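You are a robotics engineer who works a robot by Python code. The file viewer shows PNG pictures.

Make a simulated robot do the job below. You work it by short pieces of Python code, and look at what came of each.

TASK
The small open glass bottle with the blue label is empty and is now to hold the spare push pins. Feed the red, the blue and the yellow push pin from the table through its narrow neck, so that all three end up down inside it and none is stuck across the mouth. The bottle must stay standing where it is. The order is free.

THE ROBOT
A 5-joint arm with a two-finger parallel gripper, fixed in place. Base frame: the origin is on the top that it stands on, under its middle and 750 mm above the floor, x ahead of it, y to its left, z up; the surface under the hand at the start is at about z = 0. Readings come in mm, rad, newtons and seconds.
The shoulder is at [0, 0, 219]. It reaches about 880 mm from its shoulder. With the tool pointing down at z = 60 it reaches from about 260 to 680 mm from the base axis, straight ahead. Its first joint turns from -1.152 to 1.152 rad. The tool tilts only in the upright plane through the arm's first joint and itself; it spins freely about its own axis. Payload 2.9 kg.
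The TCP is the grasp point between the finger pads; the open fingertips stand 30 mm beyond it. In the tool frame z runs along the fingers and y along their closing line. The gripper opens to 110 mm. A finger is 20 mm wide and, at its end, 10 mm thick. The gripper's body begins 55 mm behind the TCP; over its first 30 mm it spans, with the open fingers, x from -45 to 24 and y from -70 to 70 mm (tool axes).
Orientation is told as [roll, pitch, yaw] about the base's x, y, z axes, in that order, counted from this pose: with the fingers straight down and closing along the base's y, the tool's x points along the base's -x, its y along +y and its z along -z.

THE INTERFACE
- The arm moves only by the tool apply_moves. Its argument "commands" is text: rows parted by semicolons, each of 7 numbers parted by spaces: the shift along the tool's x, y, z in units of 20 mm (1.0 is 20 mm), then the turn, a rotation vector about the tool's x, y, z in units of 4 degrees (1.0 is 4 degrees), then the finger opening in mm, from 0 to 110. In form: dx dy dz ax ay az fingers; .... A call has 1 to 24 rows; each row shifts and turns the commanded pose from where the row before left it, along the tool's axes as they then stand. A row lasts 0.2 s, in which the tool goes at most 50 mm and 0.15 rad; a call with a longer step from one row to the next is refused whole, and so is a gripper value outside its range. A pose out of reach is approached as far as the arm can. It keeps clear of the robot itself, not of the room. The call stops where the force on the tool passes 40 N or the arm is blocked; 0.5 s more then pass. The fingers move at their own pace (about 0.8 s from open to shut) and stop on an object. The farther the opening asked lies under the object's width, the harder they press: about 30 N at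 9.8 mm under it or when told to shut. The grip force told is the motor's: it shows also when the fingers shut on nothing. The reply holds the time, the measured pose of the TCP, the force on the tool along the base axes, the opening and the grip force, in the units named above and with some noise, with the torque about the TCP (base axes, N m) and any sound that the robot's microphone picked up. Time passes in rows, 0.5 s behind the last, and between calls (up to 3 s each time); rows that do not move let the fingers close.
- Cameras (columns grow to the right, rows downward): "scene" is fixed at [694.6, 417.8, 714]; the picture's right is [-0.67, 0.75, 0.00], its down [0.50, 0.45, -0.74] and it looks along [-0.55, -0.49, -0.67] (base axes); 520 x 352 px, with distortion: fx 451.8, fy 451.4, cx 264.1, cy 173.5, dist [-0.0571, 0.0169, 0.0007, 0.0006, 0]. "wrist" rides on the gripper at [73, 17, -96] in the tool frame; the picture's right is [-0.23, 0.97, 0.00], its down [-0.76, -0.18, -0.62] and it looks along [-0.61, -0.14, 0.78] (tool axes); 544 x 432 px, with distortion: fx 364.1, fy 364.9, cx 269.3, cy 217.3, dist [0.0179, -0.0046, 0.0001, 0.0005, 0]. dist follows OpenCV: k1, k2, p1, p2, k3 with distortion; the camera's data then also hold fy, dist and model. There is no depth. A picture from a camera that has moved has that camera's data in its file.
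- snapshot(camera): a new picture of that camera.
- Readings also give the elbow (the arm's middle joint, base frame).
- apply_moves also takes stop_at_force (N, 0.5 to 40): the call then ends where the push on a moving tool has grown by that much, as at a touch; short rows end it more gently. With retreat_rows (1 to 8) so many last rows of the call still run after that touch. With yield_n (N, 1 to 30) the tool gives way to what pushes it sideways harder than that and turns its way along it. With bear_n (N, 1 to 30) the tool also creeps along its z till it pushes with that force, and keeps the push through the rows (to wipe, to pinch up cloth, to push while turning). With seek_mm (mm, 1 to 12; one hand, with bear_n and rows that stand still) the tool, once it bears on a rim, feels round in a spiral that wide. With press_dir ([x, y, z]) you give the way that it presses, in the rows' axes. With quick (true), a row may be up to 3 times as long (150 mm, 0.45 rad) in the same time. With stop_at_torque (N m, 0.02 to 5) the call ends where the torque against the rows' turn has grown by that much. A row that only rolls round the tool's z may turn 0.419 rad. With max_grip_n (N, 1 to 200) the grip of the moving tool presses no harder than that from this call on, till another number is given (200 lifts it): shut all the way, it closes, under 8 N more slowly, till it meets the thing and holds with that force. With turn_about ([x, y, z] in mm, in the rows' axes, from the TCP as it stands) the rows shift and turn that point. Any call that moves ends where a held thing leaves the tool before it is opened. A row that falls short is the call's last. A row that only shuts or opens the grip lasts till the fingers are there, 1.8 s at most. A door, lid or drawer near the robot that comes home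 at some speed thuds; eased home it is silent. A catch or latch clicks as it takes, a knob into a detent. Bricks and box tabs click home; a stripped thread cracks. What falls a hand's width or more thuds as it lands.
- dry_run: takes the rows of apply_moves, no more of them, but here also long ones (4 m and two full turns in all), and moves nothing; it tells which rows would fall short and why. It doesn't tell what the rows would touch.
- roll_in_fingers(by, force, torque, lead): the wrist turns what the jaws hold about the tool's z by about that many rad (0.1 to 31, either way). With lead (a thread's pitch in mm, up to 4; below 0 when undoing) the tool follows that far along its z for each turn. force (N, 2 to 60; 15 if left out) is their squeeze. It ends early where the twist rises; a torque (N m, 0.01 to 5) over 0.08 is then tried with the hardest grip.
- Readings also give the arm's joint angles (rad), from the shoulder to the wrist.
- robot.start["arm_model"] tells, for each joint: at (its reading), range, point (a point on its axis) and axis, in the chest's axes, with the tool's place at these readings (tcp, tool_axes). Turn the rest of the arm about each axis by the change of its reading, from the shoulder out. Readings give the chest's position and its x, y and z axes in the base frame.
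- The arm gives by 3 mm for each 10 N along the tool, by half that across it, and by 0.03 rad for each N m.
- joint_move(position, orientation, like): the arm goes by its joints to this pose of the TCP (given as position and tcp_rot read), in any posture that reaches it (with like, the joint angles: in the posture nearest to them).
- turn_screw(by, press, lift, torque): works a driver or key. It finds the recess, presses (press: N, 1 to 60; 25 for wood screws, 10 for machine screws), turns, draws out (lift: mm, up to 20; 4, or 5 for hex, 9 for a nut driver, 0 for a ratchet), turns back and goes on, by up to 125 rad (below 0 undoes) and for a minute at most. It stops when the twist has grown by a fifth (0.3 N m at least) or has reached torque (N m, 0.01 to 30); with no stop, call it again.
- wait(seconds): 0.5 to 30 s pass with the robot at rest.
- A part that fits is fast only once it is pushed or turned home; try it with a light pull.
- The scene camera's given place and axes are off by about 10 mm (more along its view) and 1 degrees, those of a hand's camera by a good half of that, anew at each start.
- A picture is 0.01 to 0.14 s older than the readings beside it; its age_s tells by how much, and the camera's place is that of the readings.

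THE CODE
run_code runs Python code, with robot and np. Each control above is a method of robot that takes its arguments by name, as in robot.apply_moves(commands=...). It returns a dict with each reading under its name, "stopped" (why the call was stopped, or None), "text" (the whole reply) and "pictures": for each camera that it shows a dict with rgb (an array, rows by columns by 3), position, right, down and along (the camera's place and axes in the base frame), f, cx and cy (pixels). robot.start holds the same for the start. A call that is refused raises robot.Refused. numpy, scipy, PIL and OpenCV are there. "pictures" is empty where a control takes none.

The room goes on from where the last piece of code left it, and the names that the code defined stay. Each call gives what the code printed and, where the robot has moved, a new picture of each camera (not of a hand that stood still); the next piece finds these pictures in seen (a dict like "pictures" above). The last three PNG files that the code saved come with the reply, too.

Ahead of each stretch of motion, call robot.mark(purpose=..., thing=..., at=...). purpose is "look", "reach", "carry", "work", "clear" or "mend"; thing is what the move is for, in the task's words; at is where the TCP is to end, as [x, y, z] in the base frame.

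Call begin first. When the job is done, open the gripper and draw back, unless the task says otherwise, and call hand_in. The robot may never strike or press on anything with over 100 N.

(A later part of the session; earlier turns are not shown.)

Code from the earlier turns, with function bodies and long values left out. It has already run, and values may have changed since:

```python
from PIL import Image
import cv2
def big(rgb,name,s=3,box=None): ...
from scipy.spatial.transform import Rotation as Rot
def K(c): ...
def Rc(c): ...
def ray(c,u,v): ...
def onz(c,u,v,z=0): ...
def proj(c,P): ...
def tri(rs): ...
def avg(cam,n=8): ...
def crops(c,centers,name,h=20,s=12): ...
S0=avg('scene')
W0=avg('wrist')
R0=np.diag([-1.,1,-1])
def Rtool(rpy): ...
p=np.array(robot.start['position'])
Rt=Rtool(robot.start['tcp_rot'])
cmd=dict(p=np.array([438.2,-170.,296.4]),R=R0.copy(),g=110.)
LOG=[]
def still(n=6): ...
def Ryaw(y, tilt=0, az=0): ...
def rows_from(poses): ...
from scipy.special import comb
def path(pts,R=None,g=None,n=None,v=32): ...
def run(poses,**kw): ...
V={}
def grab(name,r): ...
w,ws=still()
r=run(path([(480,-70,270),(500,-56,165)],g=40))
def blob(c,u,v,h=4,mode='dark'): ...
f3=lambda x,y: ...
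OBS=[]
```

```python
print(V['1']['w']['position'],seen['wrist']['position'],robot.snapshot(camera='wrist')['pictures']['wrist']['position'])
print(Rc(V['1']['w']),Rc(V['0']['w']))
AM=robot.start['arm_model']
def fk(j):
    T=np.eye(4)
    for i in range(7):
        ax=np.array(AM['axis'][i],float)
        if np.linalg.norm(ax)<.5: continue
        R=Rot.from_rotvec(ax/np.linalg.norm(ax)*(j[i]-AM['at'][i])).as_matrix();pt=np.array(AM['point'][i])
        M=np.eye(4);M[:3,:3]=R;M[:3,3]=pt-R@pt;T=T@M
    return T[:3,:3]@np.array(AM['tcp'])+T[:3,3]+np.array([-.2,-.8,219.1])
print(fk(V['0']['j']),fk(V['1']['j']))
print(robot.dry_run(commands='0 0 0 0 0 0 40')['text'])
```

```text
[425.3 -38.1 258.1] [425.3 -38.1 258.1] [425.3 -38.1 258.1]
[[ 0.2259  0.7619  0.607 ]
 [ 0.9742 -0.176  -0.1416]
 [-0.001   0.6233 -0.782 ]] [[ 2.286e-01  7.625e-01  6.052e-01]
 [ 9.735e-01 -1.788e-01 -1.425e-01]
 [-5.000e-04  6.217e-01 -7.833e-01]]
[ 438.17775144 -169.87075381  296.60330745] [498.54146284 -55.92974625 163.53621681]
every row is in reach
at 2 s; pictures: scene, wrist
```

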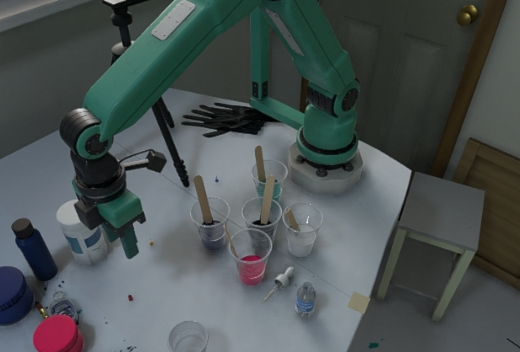

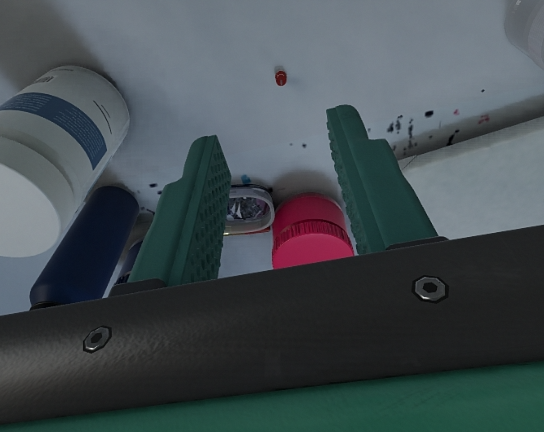

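```python
from scipy.optimize import least_squares
CT=np.array([73.,17,-95.7]); 
CR=Rot.from_matrix(R0.T@(Rc(V['0']['w'])+Rc(V['1']['w']))/2).as_matrix()
def toolpose(v):
    Rcam=Rot.from_matrix(Rc(v['w'])).as_matrix()
    R=Rot.from_matrix(np.array([Rcam@CR.T,v['R']])).mean().as_matrix()
    pc=v['w']['position']-R@CT
    return (pc+v['p'])/2,R
OBS=[o for o in OBS if o[2]!='d7']
OBS+= [('1','w','d7',(152.48,184.98))]
for n,uv,h in [('d1',(106,322.3),3),('d2',(104.3,317.6),2),('d7',(62.3,281.4),2)]:
    OBS.append(('0','s',n,blob(S0,*uv,h=h)))
def cp(o,x,y,s): return (o[0]+x/s-.5,o[1]+y/s-.5)
# finger corner obs: (view,cam,sx,sy,uv)
FO=[('0','w',1,-1,cp((102,136),291,178,10)),('0','w',-1,-1,cp((102,136),509,572,10)),
    ('0','w',1,1,cp((396,72),1029-720,146,10)),('0','w',-1,1,cp((396,72),1010-720,640,10)),
    ('1','w',1,-1,cp((188,124),840-560,107,10)),('1','w',-1,-1,cp((188,124),993-560,515,10)),
    ('1','w',1,1,cp((307,97),1311-1120,124,10)),
    ('0','s',-1,-1,cp((53,94),243,380,12)),('0','s',1,-1,cp((53,94),361,320,12)),
    ('1','s',-1,-1,cp((98,221),160,262,12))]
OBS+=[('1','w','Rtop',cp((252,50),290,301,10)),('0','w','Rtop',cp((378,45),345,345,16)),('0','s','Rtop',cp((108,275),220,215,10))]
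def mkcam(base,pos,R):
    c=dict(base);c['position']=pos;c['right'],c['down'],c['along']=R.T;return c
CAL={}
def ba(verbose=True):
    vs=list(V.keys()); names=sorted({o[2] for o in OBS}); TP={k:toolpose(V[k]) for k in vs}
    P0=[]
    for n in names:
        if n in CAL.get('P',{}): P0.append(CAL['P'][n]);continue
        oo=[o for o in OBS if o[2]==n]
        P0.append(onz(V[oo[0][0]][oo[0][1]],*oo[0][3]) if (n[0]=='d' or len(oo)<2) else tri([ray(V[o[0]][o[1]],*o[3]) for o in oo])[0])
    x0=np.r_[np.zeros(18),np.zeros(6*len(vs)),np.ravel(P0)]
    def unpack(x):
        cams={};T={}
        sc=mkcam(S0,S0['position']+x[6:9],Rot.from_rotvec(x[9:12]/1000).as_matrix()@Rot.from_matrix(Rc(S0)).as_matrix())
        cr=Rot.from_rotvec(x[3:6]/1000).as_matrix()@CR
        for i,k in enumerate(vs):
            e=x[18+6*i:24+6*i];p,R=TP[k];p=p+e[:3];R=Rot.from_rotvec(e[3:]/1000).as_matrix()@R;T[k]=(p,R)
            cams[k,'w']=mkcam(V[k]['w'],p+R@(CT+x[:3]),R@cr); cams[k,'s']=sc
        return cams,T,dict(zip(names,x[18+6*len(vs):].reshape(-1,3))),cr
    def res(x,show=False):
        cams,T,P,cr=unpack(x)
        r=[x[:3]/6,x[3:6]/12,x[6:9]/12,x[9:12]/18,x[12:15]/0.5,[x[15]/2],x[16:18]/2]
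        for i in range(len(vs)): e=x[18+6*i:24+6*i]; r+=[e[:3]/.45,e[3:]/1.5]
        for n in names:
            if n[0]=='d': r.append([(P[n][2]-x[15]-x[16]*(P[n][0]-450)/1000-x[17]*P[n][1]/1000)/.2])
        for o in OBS:
            e=proj(cams[o[0],o[1]],P[o[2]])[0]-o[3]; r.append(e/(.3 if o[2][0]=='d' else .5))
            if show and np.abs(e).max()>.7: print('  res',o[:3],e.round(2))
        for o in FO:
            p,R=T[o[0]];q=np.array([o[2]*(10+x[12]),o[3]*(V[o[0]]['g']/2+x[13]),30+x[14]])
            e=proj(cams[o[0],o[1]],p+R@q)[0]-o[4]; r.append(e/.6)
            if show and np.abs(e).max()>.7: print('  res',o[:4],e.round(2))
        return np.concatenate(r)
    s=least_squares(res,x0,loss='soft_l1',f_scale=2);x=s.x
    cams,T,P,cr=unpack(x); sd=np.sqrt(np.diag(np.linalg.pinv(s.jac.T@s.jac)))
    CAL.update(x=x,cams=cams,T=T,P=P,cr=cr,ct=CT+x[:3],sc=cams['0','s'])
    if verbose:
        res(x,True);print('cost',s.cost,'\nwrist',x[:6].round(2),sd[:6].round(2),'\nscene',x[6:12].round(1),sd[6:12].round(1),'\nfinger',x[12:15].round(2),'table',x[15:18].round(2),sd[15:18].round(2))
        for i,n in enumerate(names):
            if n[0]!='d': print(n,P[n].round(2),sd[18+6*len(vs)+3*i:][:3].round(2))
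        for k in vs[-3:]: print('view',k,T[k][0].round(2),'cmd',V[k]['cmd'].round(2),'rot',Rot.from_matrix(T[k][1]@R0.T).as_euler('xyz').round(4))
ba()
for n,(u,v) in dict(red=(130.2,298.5),yel=(151,243.3),blue=(216.4,180),bot=(304.5,309),c1=(213,243),c2=(251,277),c3=(300,248),c4=(260,240),c5=(269,205),white=(90,250),leg=(186,185),leg2=(94,169),leg3=(171,126),cup=(195,370)).items():
    print(n,onz(CAL['sc'],u,v).round(1))
```

```text
res ('1', 'w', -1, -1) [0.15 0.91]
cost 6.997598512253909 
wrist [ -6.64  -4.41  -1.45  -3.89 -13.84   4.34] [0.74 0.6  0.85 3.48 5.16 2.37] 
scene [ 1.5  7.3  3.7  6.6  2.7 -3.6] [5.7 5.  5.3 6.9 6.7 5.3] 
finger [-0.38  0.96 -0.09] table [-1.79 -0.2   0.08] [1.48 2.   1.97]
Rtop [516.87 -53.03   7.08] [1.17 0.81 1.68]
view 0 [ 437.92 -170.36  296.48] cmd [ 438.2 -170.   296.4] rot [ 0.0011  0.0005 -0.0007]
view 1 [498.26 -54.79 162.99] cmd [500. -56. 165.] rot [ 0.0001 -0.0006 -0.0001]
red [517.3 -52.9   0. ]
yel [ 411.3 -127.1    0. ]
blue [ 191.7 -164.     0. ]
bot [321.9 196.1   0. ]
c1 [326.5 -34.4  -0. ]
c2 [335.4  78.6   0. ]
c3 [218.9 104.7   0. ]
c4 [257.1  31.2   0. ]
c5 [170.5 -20.1  -0. ]
white [ 504.6 -204.4    0. ]
leg [ 250.2 -203.9    0. ]
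leg2 [ 361.8 -411.2    0. ]
leg3 [ 125.5 -407.8    0. ]
cup [527.3 133.2  -0. ]
at 2 s; pictures: none, as the robot has not moved
```

```python
robot.mark(purpose='reach',thing='red push pin',at=[517,-53,35])
r=run(path([(517,-53.5,120),(517,-53.5,62)],g=24))
grab('2',r)
big(V['2']['w']['rgb'],'a.png',3)
big(V['2']['w']['rgb'],'b.png',12,(225,80,335,190))
```

```text
clock: 4.0
position: [517.9, -53.5, 61.9]
tcp_rot: [0.001, 0.0, -0.001]
force: [0.5, -0.3, -0.2]
ft_torque: [-0.03, -0.01, -0.01]
grip_width: 24.1
grasp_force: 0.0
joint angles: [0.103, 0.7, 0.0, 1.574, 0.0, 0.867, -0.103]
elbow: [239.0, -24.4, 459.1]
joints allow a turn about the tool's z of: [2.967, -2.793]
chest position: [-0.2, -0.8, 219.1]
chest axes: [[1.0, 0.0, 0.0], [0.0, 1.0, 0.0], [0.0, 0.0, 1.0]]
stopped None cmd [517.  -53.5  62. ]
at 4 s; pictures: scene, wrist, a.png, b.png
```

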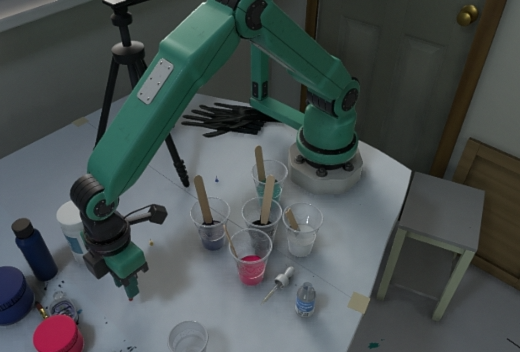

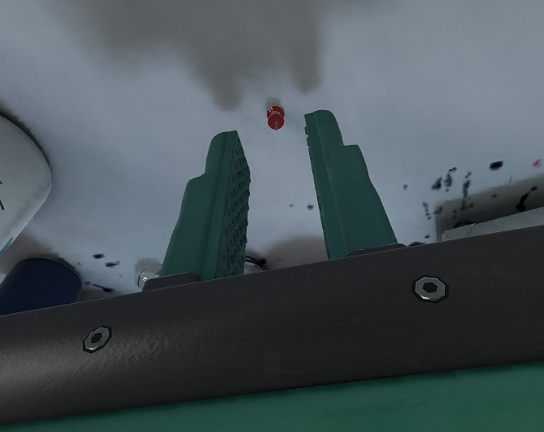

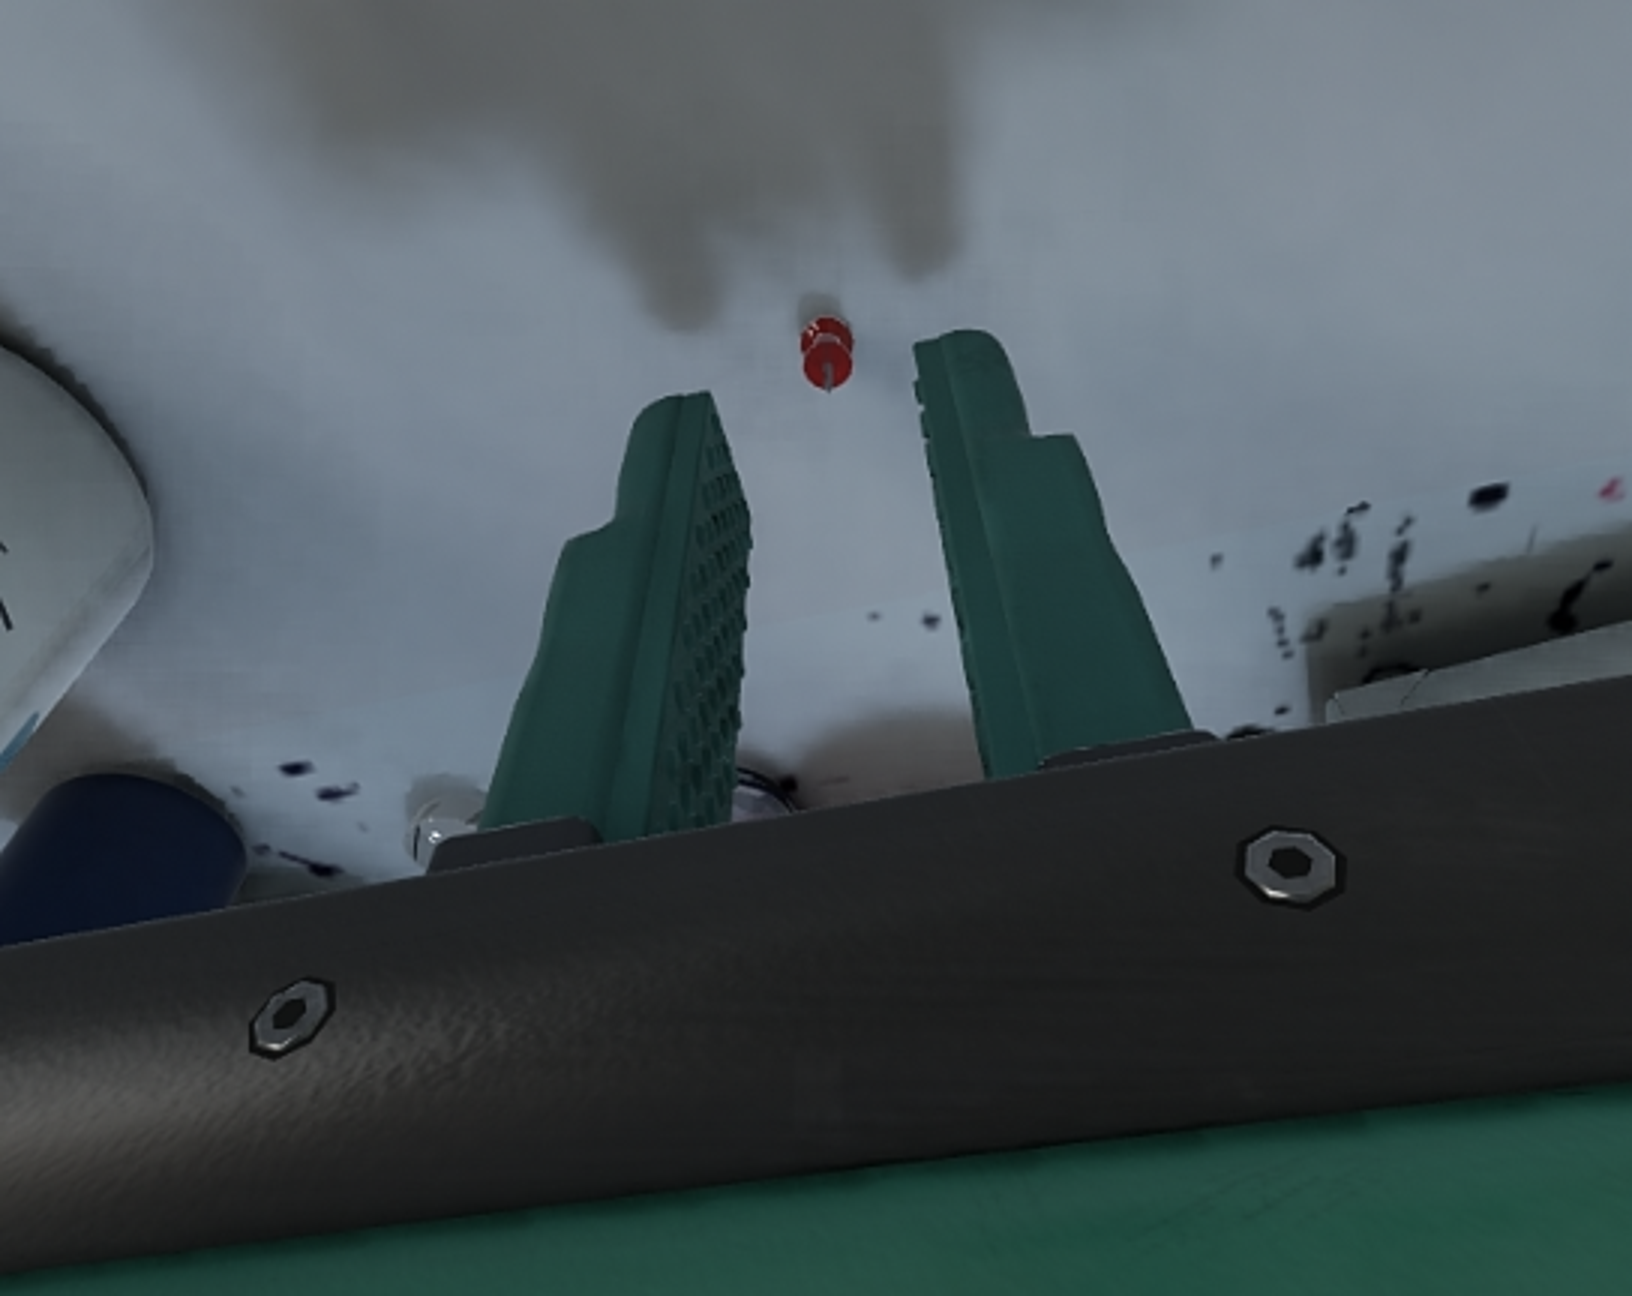

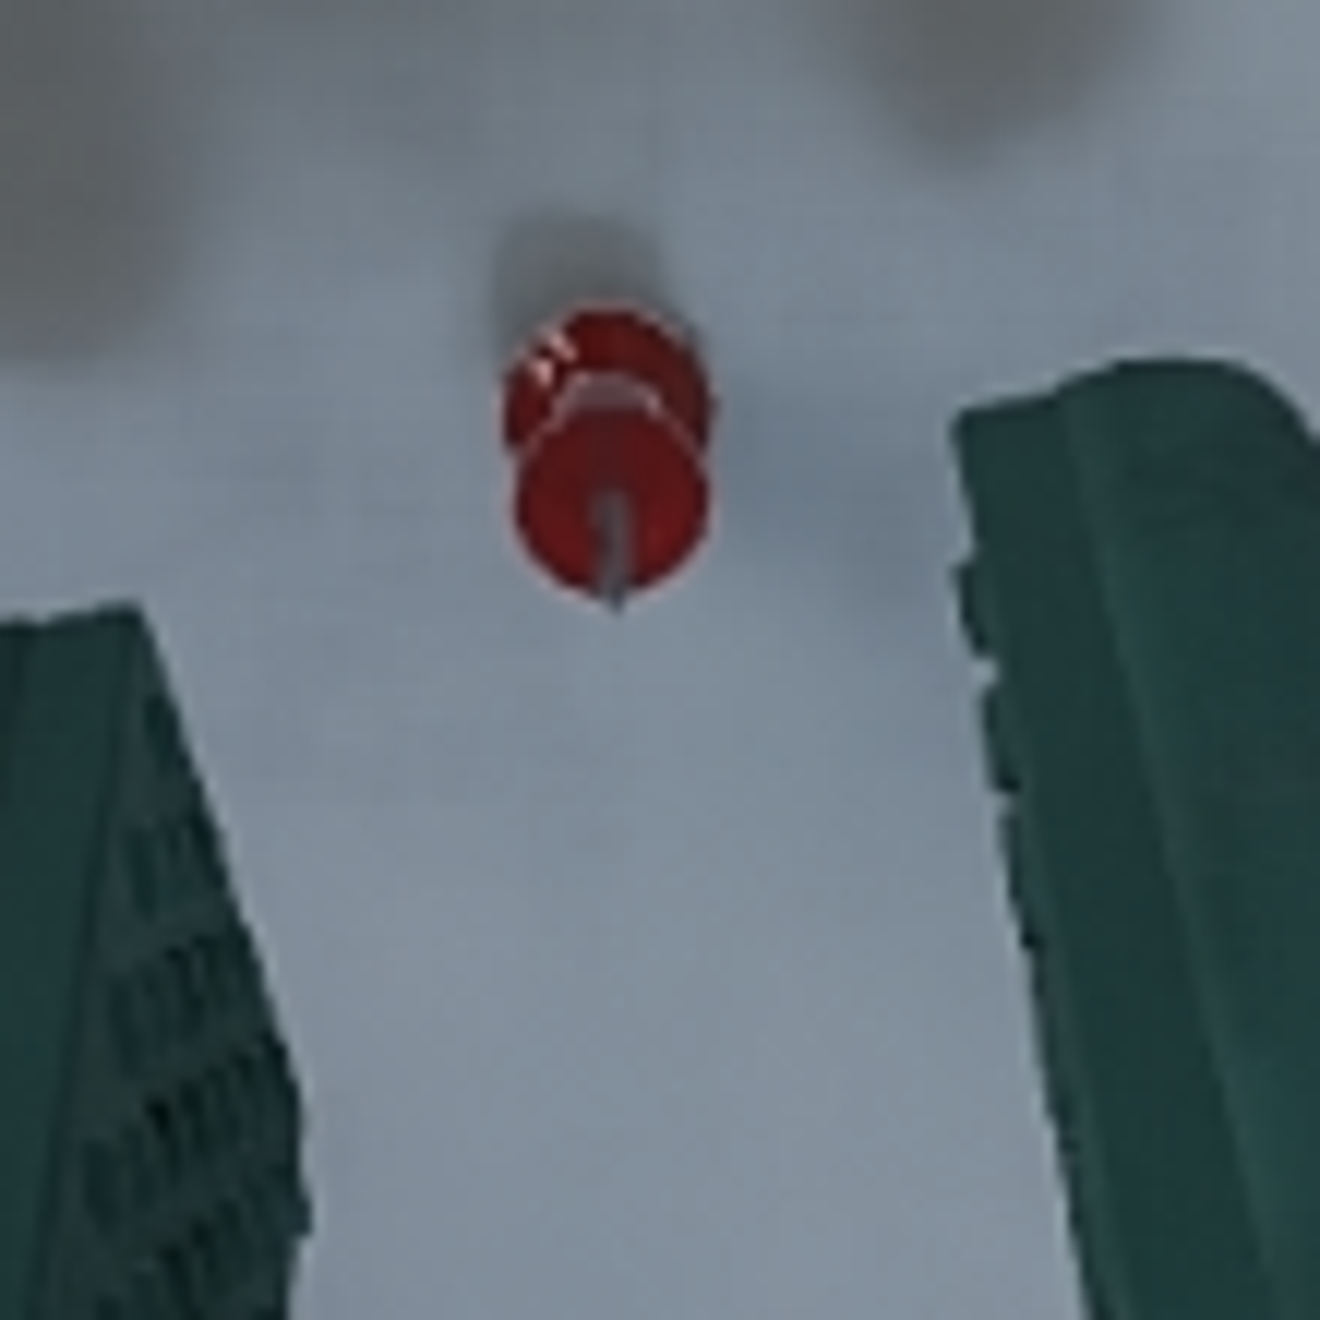

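```python
for n,b,h in [('d1',(931,621),5),('d2',(874,615),3),('d3',(1488,495),9),('d6',(1611,489),5),('d7',(296,768),7)]:
    try: OBS.append(('2','w',n,blob(V['2']['w'],*f3(*b),h=h,mode='dark' if n!='d6' else 'c')))
    except Exception as e: print(e)
OBS.append(('2','w','d8',blob(V['2']['w'],*f3(1216,561),h=4)));OBS.append(('0','s','d8',blob(S0,124,340,h=3)))
o=(225,80)
OBS+=[('2','w','Rtop',cp(o,612,500,12)),('2','w','Rtip',cp(o,617,613,12)),('1','w','Rtip',cp((252,50),296,362,10)),
      ('2','w','Rlow',cp(o,608,412,12)),('1','w','Rlow',cp((252,50),288,268,10)),('0','s','Rlow',cp((108,275),228,240,10))]
FO+=[('2','w',1,-1,cp(o,139,602,12)),('2','w',-1,-1,cp(o,303,1095,12)),('2','w',1,1,cp(o,950,413,12))]
ba()
c=CAL['cams']['2','w'];P=CAL['P']
print('top dia',np.linalg.norm(onz(c,*cp(o,511,500,12),P['Rtop'][2])-onz(c,*cp(o,713,500,12),P['Rtop'][2])))
print('low dia',np.linalg.norm(onz(c,*cp(o,500,412,12),0)-onz(c,*cp(o,717,412,12),0)))
for z in [-2,-1,0,2,4,6,8,10,12,14,16,18,20]: print(z,((proj(c,[*P['Rtop'][:2],z])[0]+.5-o)*12).round(0),((proj(c,[P['Rtop'][0]-4,P['Rtop'][1],z])[0]+.5-o)*12).round(0),((proj(c,[P['Rtop'][0]-4.4,P['Rtop'][1],z])[0]+.5-o)*12).round(0))
```

```text
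res ('0', 'w', -1, -1) [-0.48 -0.71]
  res ('2', 'w', -1, -1) [-0.15  0.98]
cost 11.476401751628725 
wrist [ -5.77  -4.29  -0.64  -2.92 -22.1    4.39] [0.52 0.4  0.71 2.41 3.49 2.08] 
scene [-2.   7.7  5.3  6.  -5.3 -3.9] [5.  4.4 4.6 6.2 5.4 4.5] 
finger [-0.42  0.85 -0.06] table [-1.2  -0.14  0.08] [1.05 1.99 1.9 ]
Rlow [ 5.1911e+02 -5.3090e+01 -1.7000e-01] [0.82 0.47 1.56]
Rtip [521.18 -53.45  12.23] [1.63 0.5  3.44]
Rtop [518.9  -53.14   7.54] [0.76 0.45 1.33]
view 0 [ 437.79 -170.32  296.41] cmd [ 438.2 -170.   296.4] rot [ 0.0011  0.0011 -0.0005]
view 1 [498.84 -54.87 163.15] cmd [500. -56. 165.] rot [ 0.0002 -0.0015 -0.0003]
view 2 [517.3  -53.34  61.56] cmd [517.  -53.5  62. ] rot [ 0.0007 -0.0005 -0.0001]
top dia 7.40799889253381
low dia 8.24324077752934
-2 [605. 388.] [581. 289.] [579. 279.]
-1 [605. 399.] [582. 300.] [579. 290.]
0 [606. 410.] [582. 311.] [580. 300.]
2 [607. 432.] [583. 332.] [581. 322.]
4 [608. 455.] [584. 355.] [581. 344.]
6 [609. 479.] [585. 377.] [582. 367.]
8 [610. 502.] [586. 401.] [583. 390.]
10 [611. 527.] [587. 424.] [584. 414.]
12 [612. 551.] [587. 448.] [585. 438.]
14 [614. 576.] [588. 473.] [586. 462.]
16 [615. 602.] [589. 498.] [587. 487.]
18 [616. 628.] [590. 524.] [588. 513.]
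20 [617. 655.] [591. 550.] [589. 539.]
at 4 s; pictures: none, as the robot has not moved
```

```python
robot.mark(purpose='reach',thing='red push pin',at=[516.5,-53.2,33.3])
r=run(path([(516.2,-53.3,33.6)],g=17,n=5))
grab('3',r)
big(V['3']['w']['rgb'],'b.png',12,(225,90,335,200))
crops(V['3']['s'],[(130,292)],'a.png',h=24,s=14)
```

```text
clock: 5.4
position: [516.5, -54.1, 35.0]
tcp_rot: [0.001, 0.0, -0.001]
force: [-0.4, -0.5, -0.6]
ft_torque: [0.04, 0.0, 0.0]
grip_width: 17.1
grasp_force: 0.1
joint angles: [0.103, 0.749, 0.0, 1.585, 0.0, 0.81, -0.105]
elbow: [251.0, -27.2, 447.6]
joints allow a turn about the tool's z of: [2.967, -2.793]
chest position: [-0.2, -0.8, 219.1]
chest axes: [[1.0, 0.0, 0.0], [0.0, 1.0, 0.0], [0.0, 0.0, 1.0]]
stopped None cmd [516.2 -53.3  33.6]
crop origin 106 268 scale 14
at 5 s; pictures: scene, wrist, b.png, a.png
```

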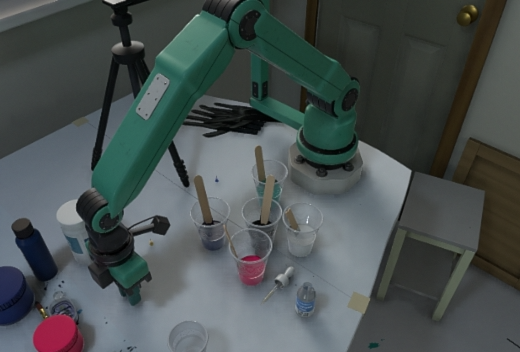

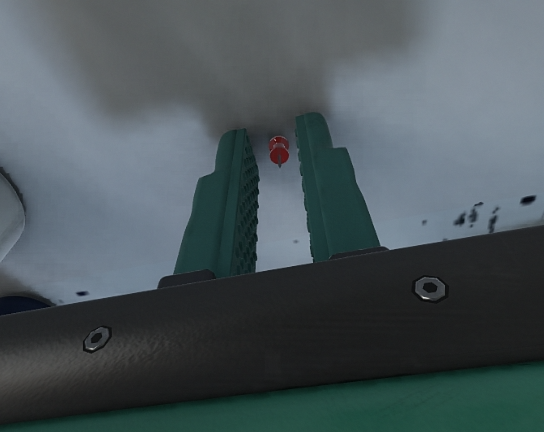

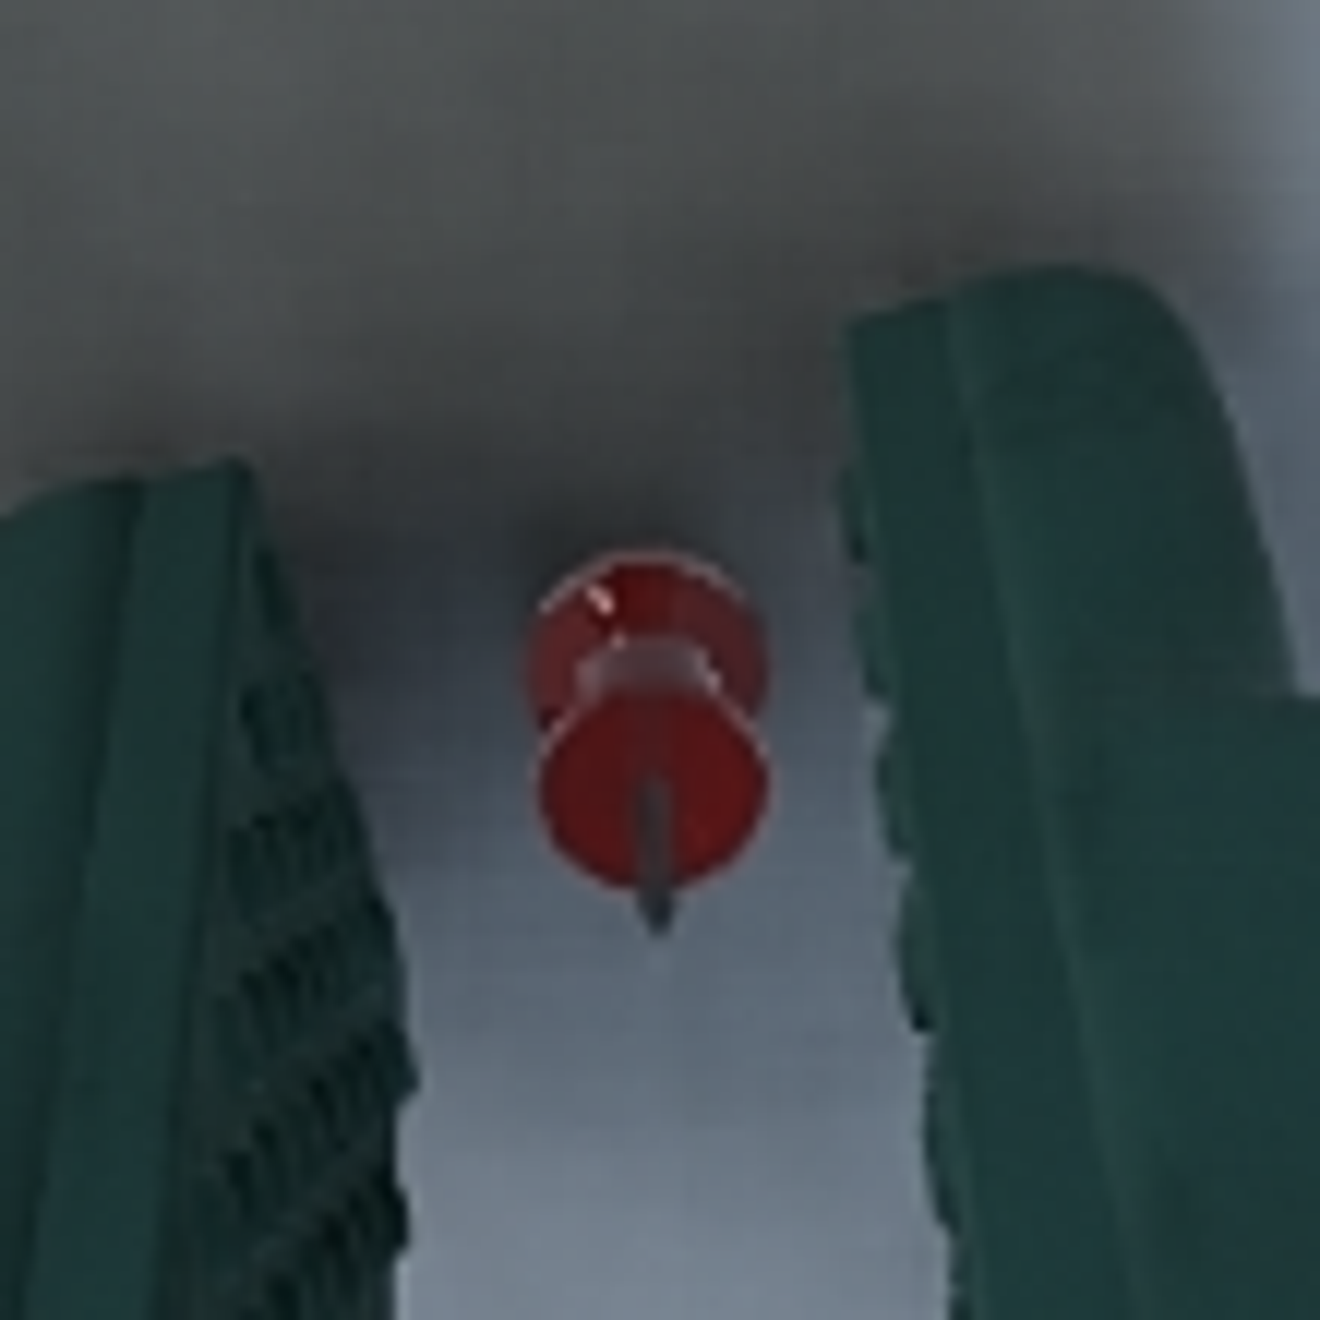

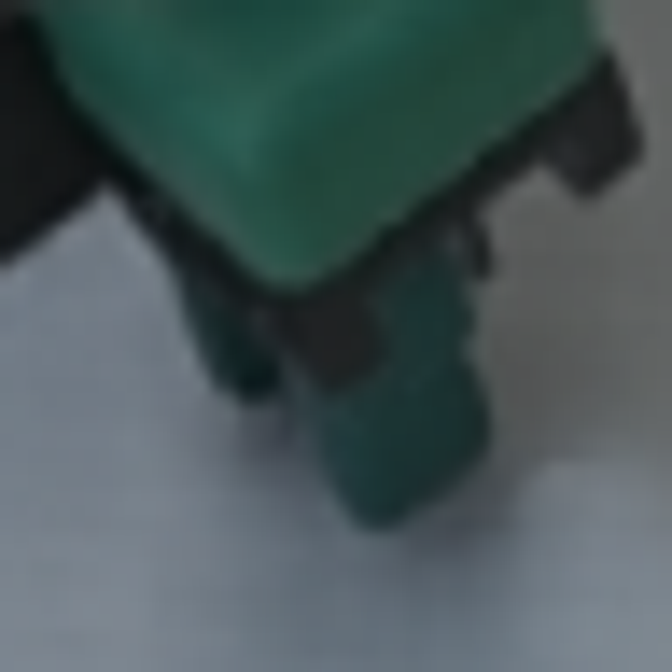

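```python
def wcam(k):
    p,R=toolpose(V[k]); return mkcam(V[k]['w'],p+R@CAL['ct'],R@CAL['cr'])
def autodots(k,lst):
    c=wcam(k)
    for n,h in lst:
        uv=proj(c,CAL['P'][n])[0]; b=blob(V[k]['w'],*uv,h=h); print(n,uv.round(1),b); OBS.append((k,'w',n,b))
autodots('3',[('d2',4),('d3',10),('d7',7),('d8',5)])
o=(225,90)
OBS+=[('3','w','Rtop',cp(o,653,783,12)),('3','w','Rtip',cp(o,657,942,12)),('3','w','Rlow',cp(o,648,667,12))]
FO+=[('3','w',1,-1,cp(o,247,457,12)),('3','w',1,1,cp(o,840,320,12))]
ba()
p,R=CAL['T']['3']
for n in ['Rlow','Rtop','Rtip']: print(n,R.T@(CAL['P'][n]-p))
print(V['3']['w']['position']-R0@CT)
```

```text
d2 [295.4 239.4] (295.46, 241.11)
d3 [526.1 197.6] (527.69, 199.5)
d7 [ 82.1 291.7] (81.34, 293.22)
d8 [423.  219.9] (423.8, 221.65)
  res ('0', 'w', -1, -1) [-0.51 -0.71]
  res ('2', 'w', -1, -1) [-0.14  0.97]
cost 14.208098870844545 
wrist [ -5.73  -4.29  -0.52  -2.91 -22.55   4.34] [0.44 0.35 0.66 2.09 2.91 2.  ] 
scene [-2.1  6.6  3.9  5.7 -4.8 -4.1] [4.8 4.3 4.5 6.1 5.  4.4] 
finger [-0.43  0.84 -0.01] table [-0.4  -0.05  0.32] [0.94 1.99 1.86]
Rlow [ 5.1902e+02 -5.3120e+01  3.8000e-01] [0.69 0.35 1.37]
Rtip [519.76 -53.35  15.91] [1.   0.36 1.87]
Rtop [518.78 -53.15   8.24] [0.62 0.33 1.18]
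view 1 [498.81 -54.91 163.28] cmd [500. -56. 165.] rot [ 0.0003 -0.0017 -0.0004]
view 2 [517.33 -53.41  61.97] cmd [517.  -53.5  62. ] rot [ 0.001  -0.0006 -0.    ]
view 3 [516.54 -54.02  33.87] cmd [516.2 -53.3  33.6] rot [ 0.0015 -0.0001  0.    ]
Rlow [-2.47013664  0.84666669 33.48911408]
Rtop [-2.23697327  0.82881786 25.63543131]
Rtip [-3.2111627   0.63690211 17.95791622]
[516.6 -54.2  34. ]
at 5 s; pictures: none, as the robot has not moved
```

```python
robot.mark(purpose='reach',thing='red push pin',at=[518.5,-52.5,33.4])
q=np.array([518.5,-52.5,33.4])
r=run([(q,R0,17),(q,R0,17),(q,R0,0),(q,R0,0)],max_grip_n=7)
grab('4',r)
big(V['4']['w']['rgb'],'b.png',12,(225,90,335,200))
```

```text
clock: 7.0
position: [518.5, -53.4, 32.9]
tcp_rot: [0.001, 0.0, -0.001]
force: [-0.5, 0.1, -0.2]
mean force: [0.17, 0.01, -0.07]
ft_torque: [-0.04, 0.02, 0.06]
grip_width: 6.1
grasp_force: 24.9
joint angles: [0.103, 0.756, 0.0, 1.574, 0.0, 0.81, -0.103]
elbow: [251.2, -23.2, 445.2]
joints allow a turn about the tool's z of: [2.967, -2.793]
chest position: [-0.2, -0.8, 219.1]
chest axes: [[1.0, 0.0, 0.0], [0.0, 1.0, 0.0], [0.0, 0.0, 1.0]]
stopped None cmd [518.5 -52.5  33.4]
at 7 s; pictures: scene, wrist, b.png
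```

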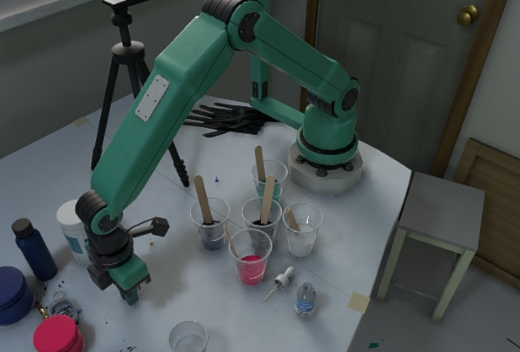

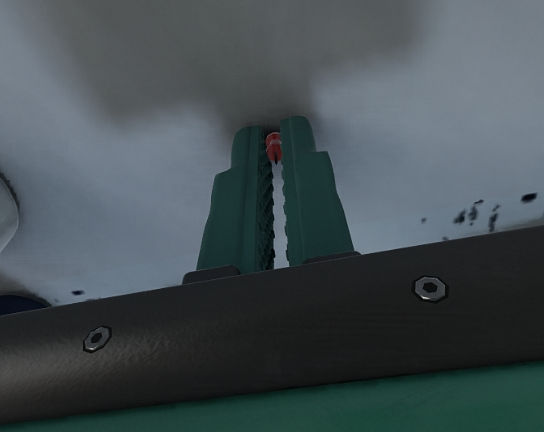

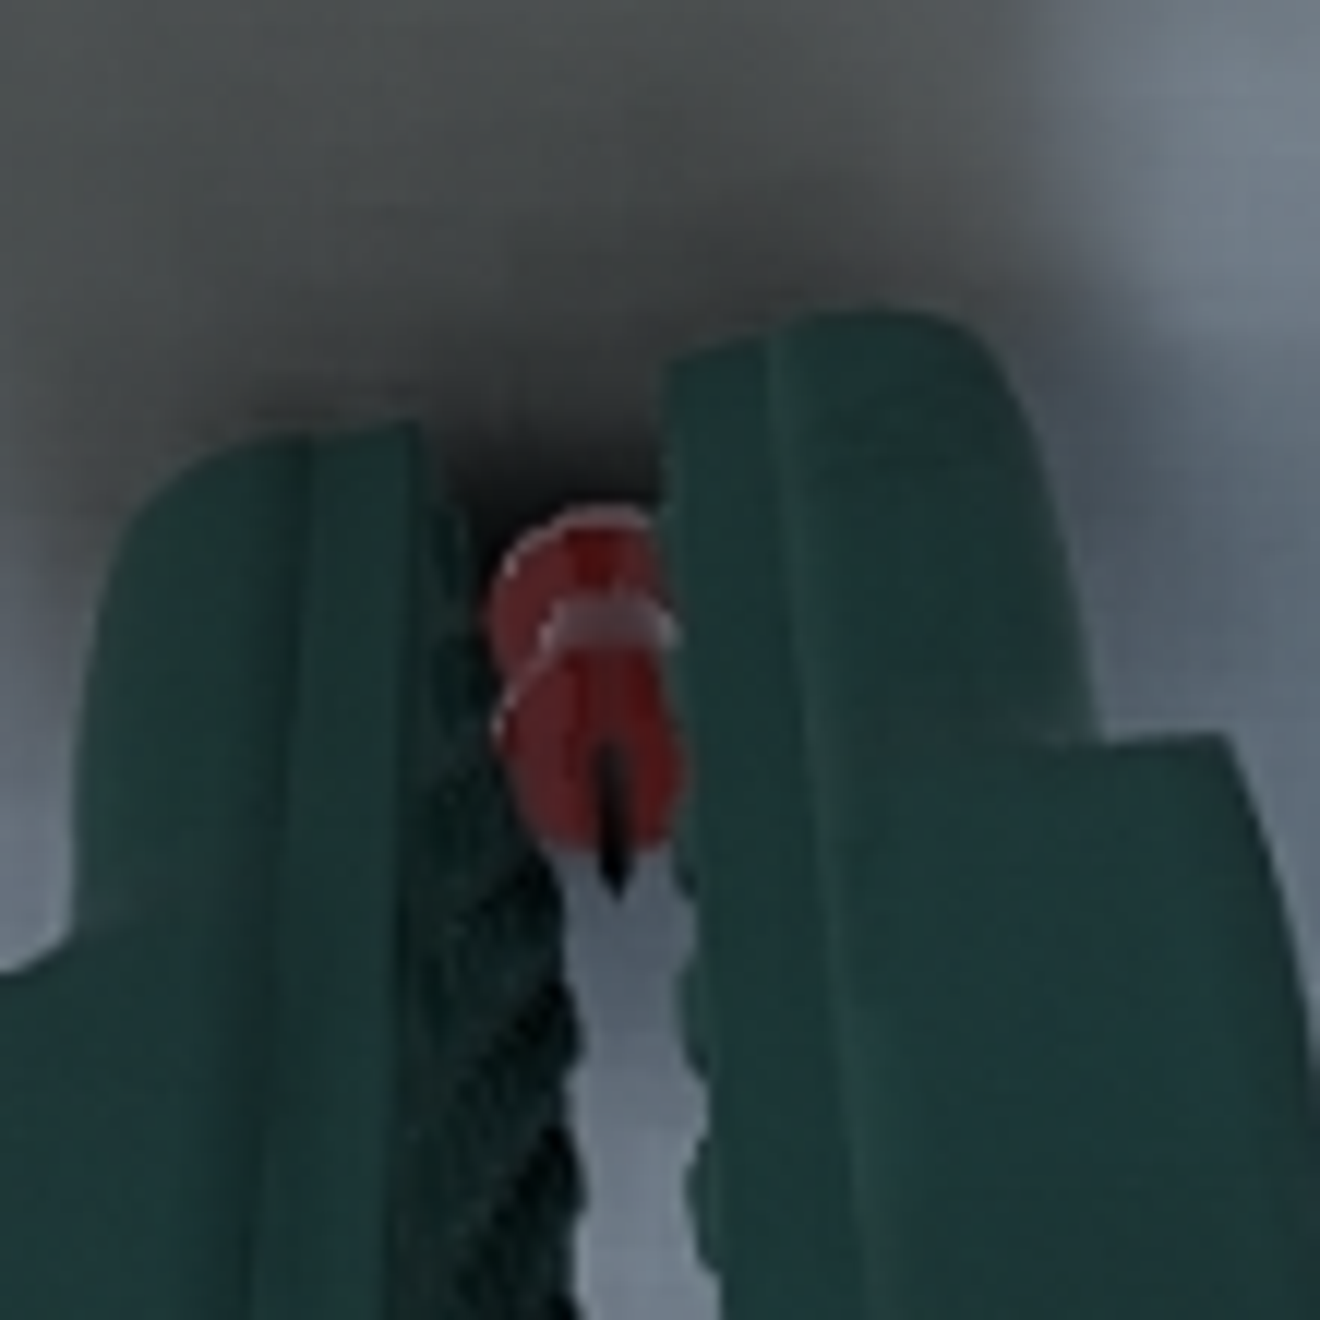

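```python
sc=CAL['sc']
for z in [50,60,70,80]: print(z,onz(sc,307.2,284.7,z).round(1))
print(onz(sc,304.5,308.5,0))
robot.mark(purpose='carry',thing='red push pin',at=[322,196,105])
r=run(path([(518.5,-52.5,170),(490,-10,235),(400,100,215),(338,170,195)],R=Ryaw(0.55),g=0,v=40))
grab('5',r)
big(V['5']['w']['rgb'],'a.png',3)
```

```text
50 [309.9 186.1  50. ]
60 [315.6 189.7  60. ]
70 [321.4 193.2  70. ]
80 [327.1 196.8  80. ]
[323.98877619 195.12203383   0.        ]
clock: 10.7
position: [338.2, 170.4, 194.7]
tcp_rot: [0.001, -0.007, 0.549]
force: [0.3, -0.6, 0.1]
ft_torque: [0.0, 0.01, -0.02]
grip_width: 6.1
grasp_force: 26.2
joint angles: [-0.468, 0.134, 0.0, 1.997, 0.0, 1.007, -0.08]
elbow: [68.5, 34.2, 554.2]
joints allow a turn about the tool's z of: [2.967, -2.793]
chest position: [-0.2, -0.8, 219.1]
chest axes: [[1.0, 0.0, 0.0], [0.0, 1.0, 0.0], [0.0, 0.0, 1.0]]
stopped None cmd [338. 170. 195.]
at 11 s; pictures: scene, wrist, a.png
```

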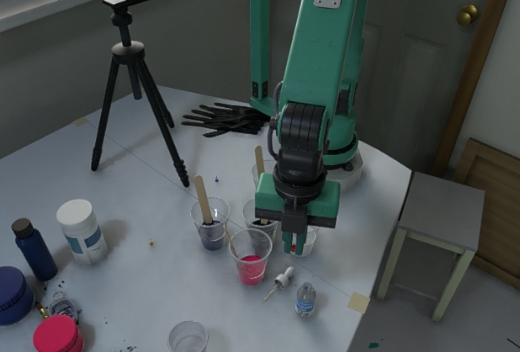

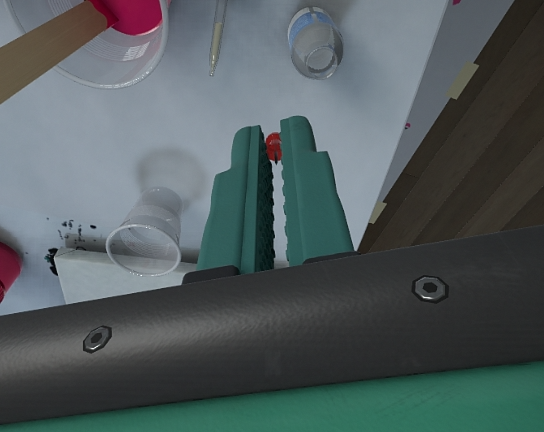

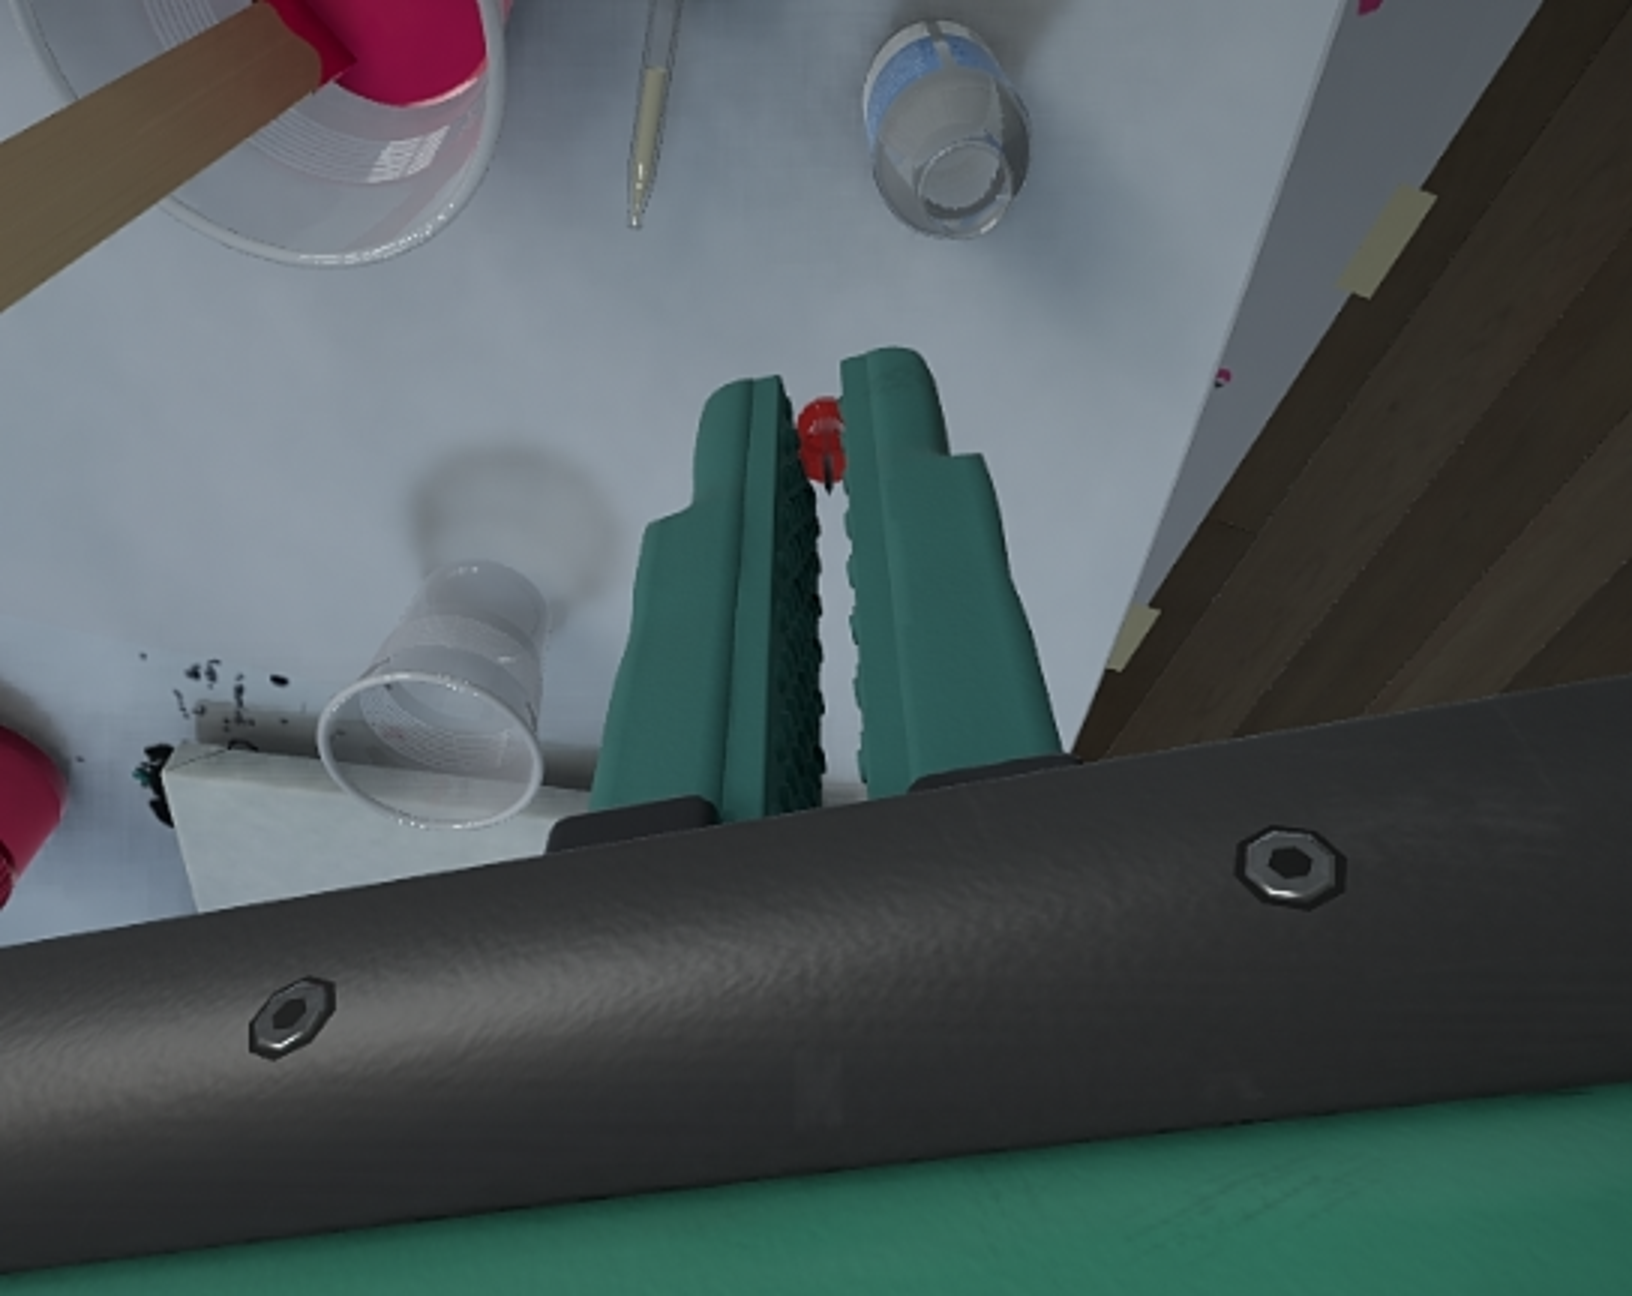

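```python
def bigc(rgb,name,s,box,lo=None,hi=None):
    a=rgb[box[1]:box[3],box[0]:box[2]].astype(np.float32)
    lo=np.percentile(a,.5) if lo is None else lo; hi=np.percentile(a,99.8) if hi is None else hi
    a=cv2.resize((a-lo)/(hi-lo)*255,None,fx=s,fy=s,interpolation=cv2.INTER_CUBIC)
    a=np.clip(a,0,255).astype(np.uint8)
    if name: Image.fromarray(a).save(name)
    return a
bigc(V['5']['w']['rgb'],'a.png',14,(275,0,355,90))
S5=avg('scene',16)
bigc(S5['rgb'],'b.png',20,(280,272,330,325))
bigc(S5['rgb'],'c.png',20,(270,225,320,265))
autodots('5',[('d3',5),('d8',3)])
```

```text
d3 [ 91.4 225.5] (92.58, 226.37)
d8 [ 45.6 217.4] (47.4, 218.27)
at 11 s; pictures: a.png, b.png, c.png
```

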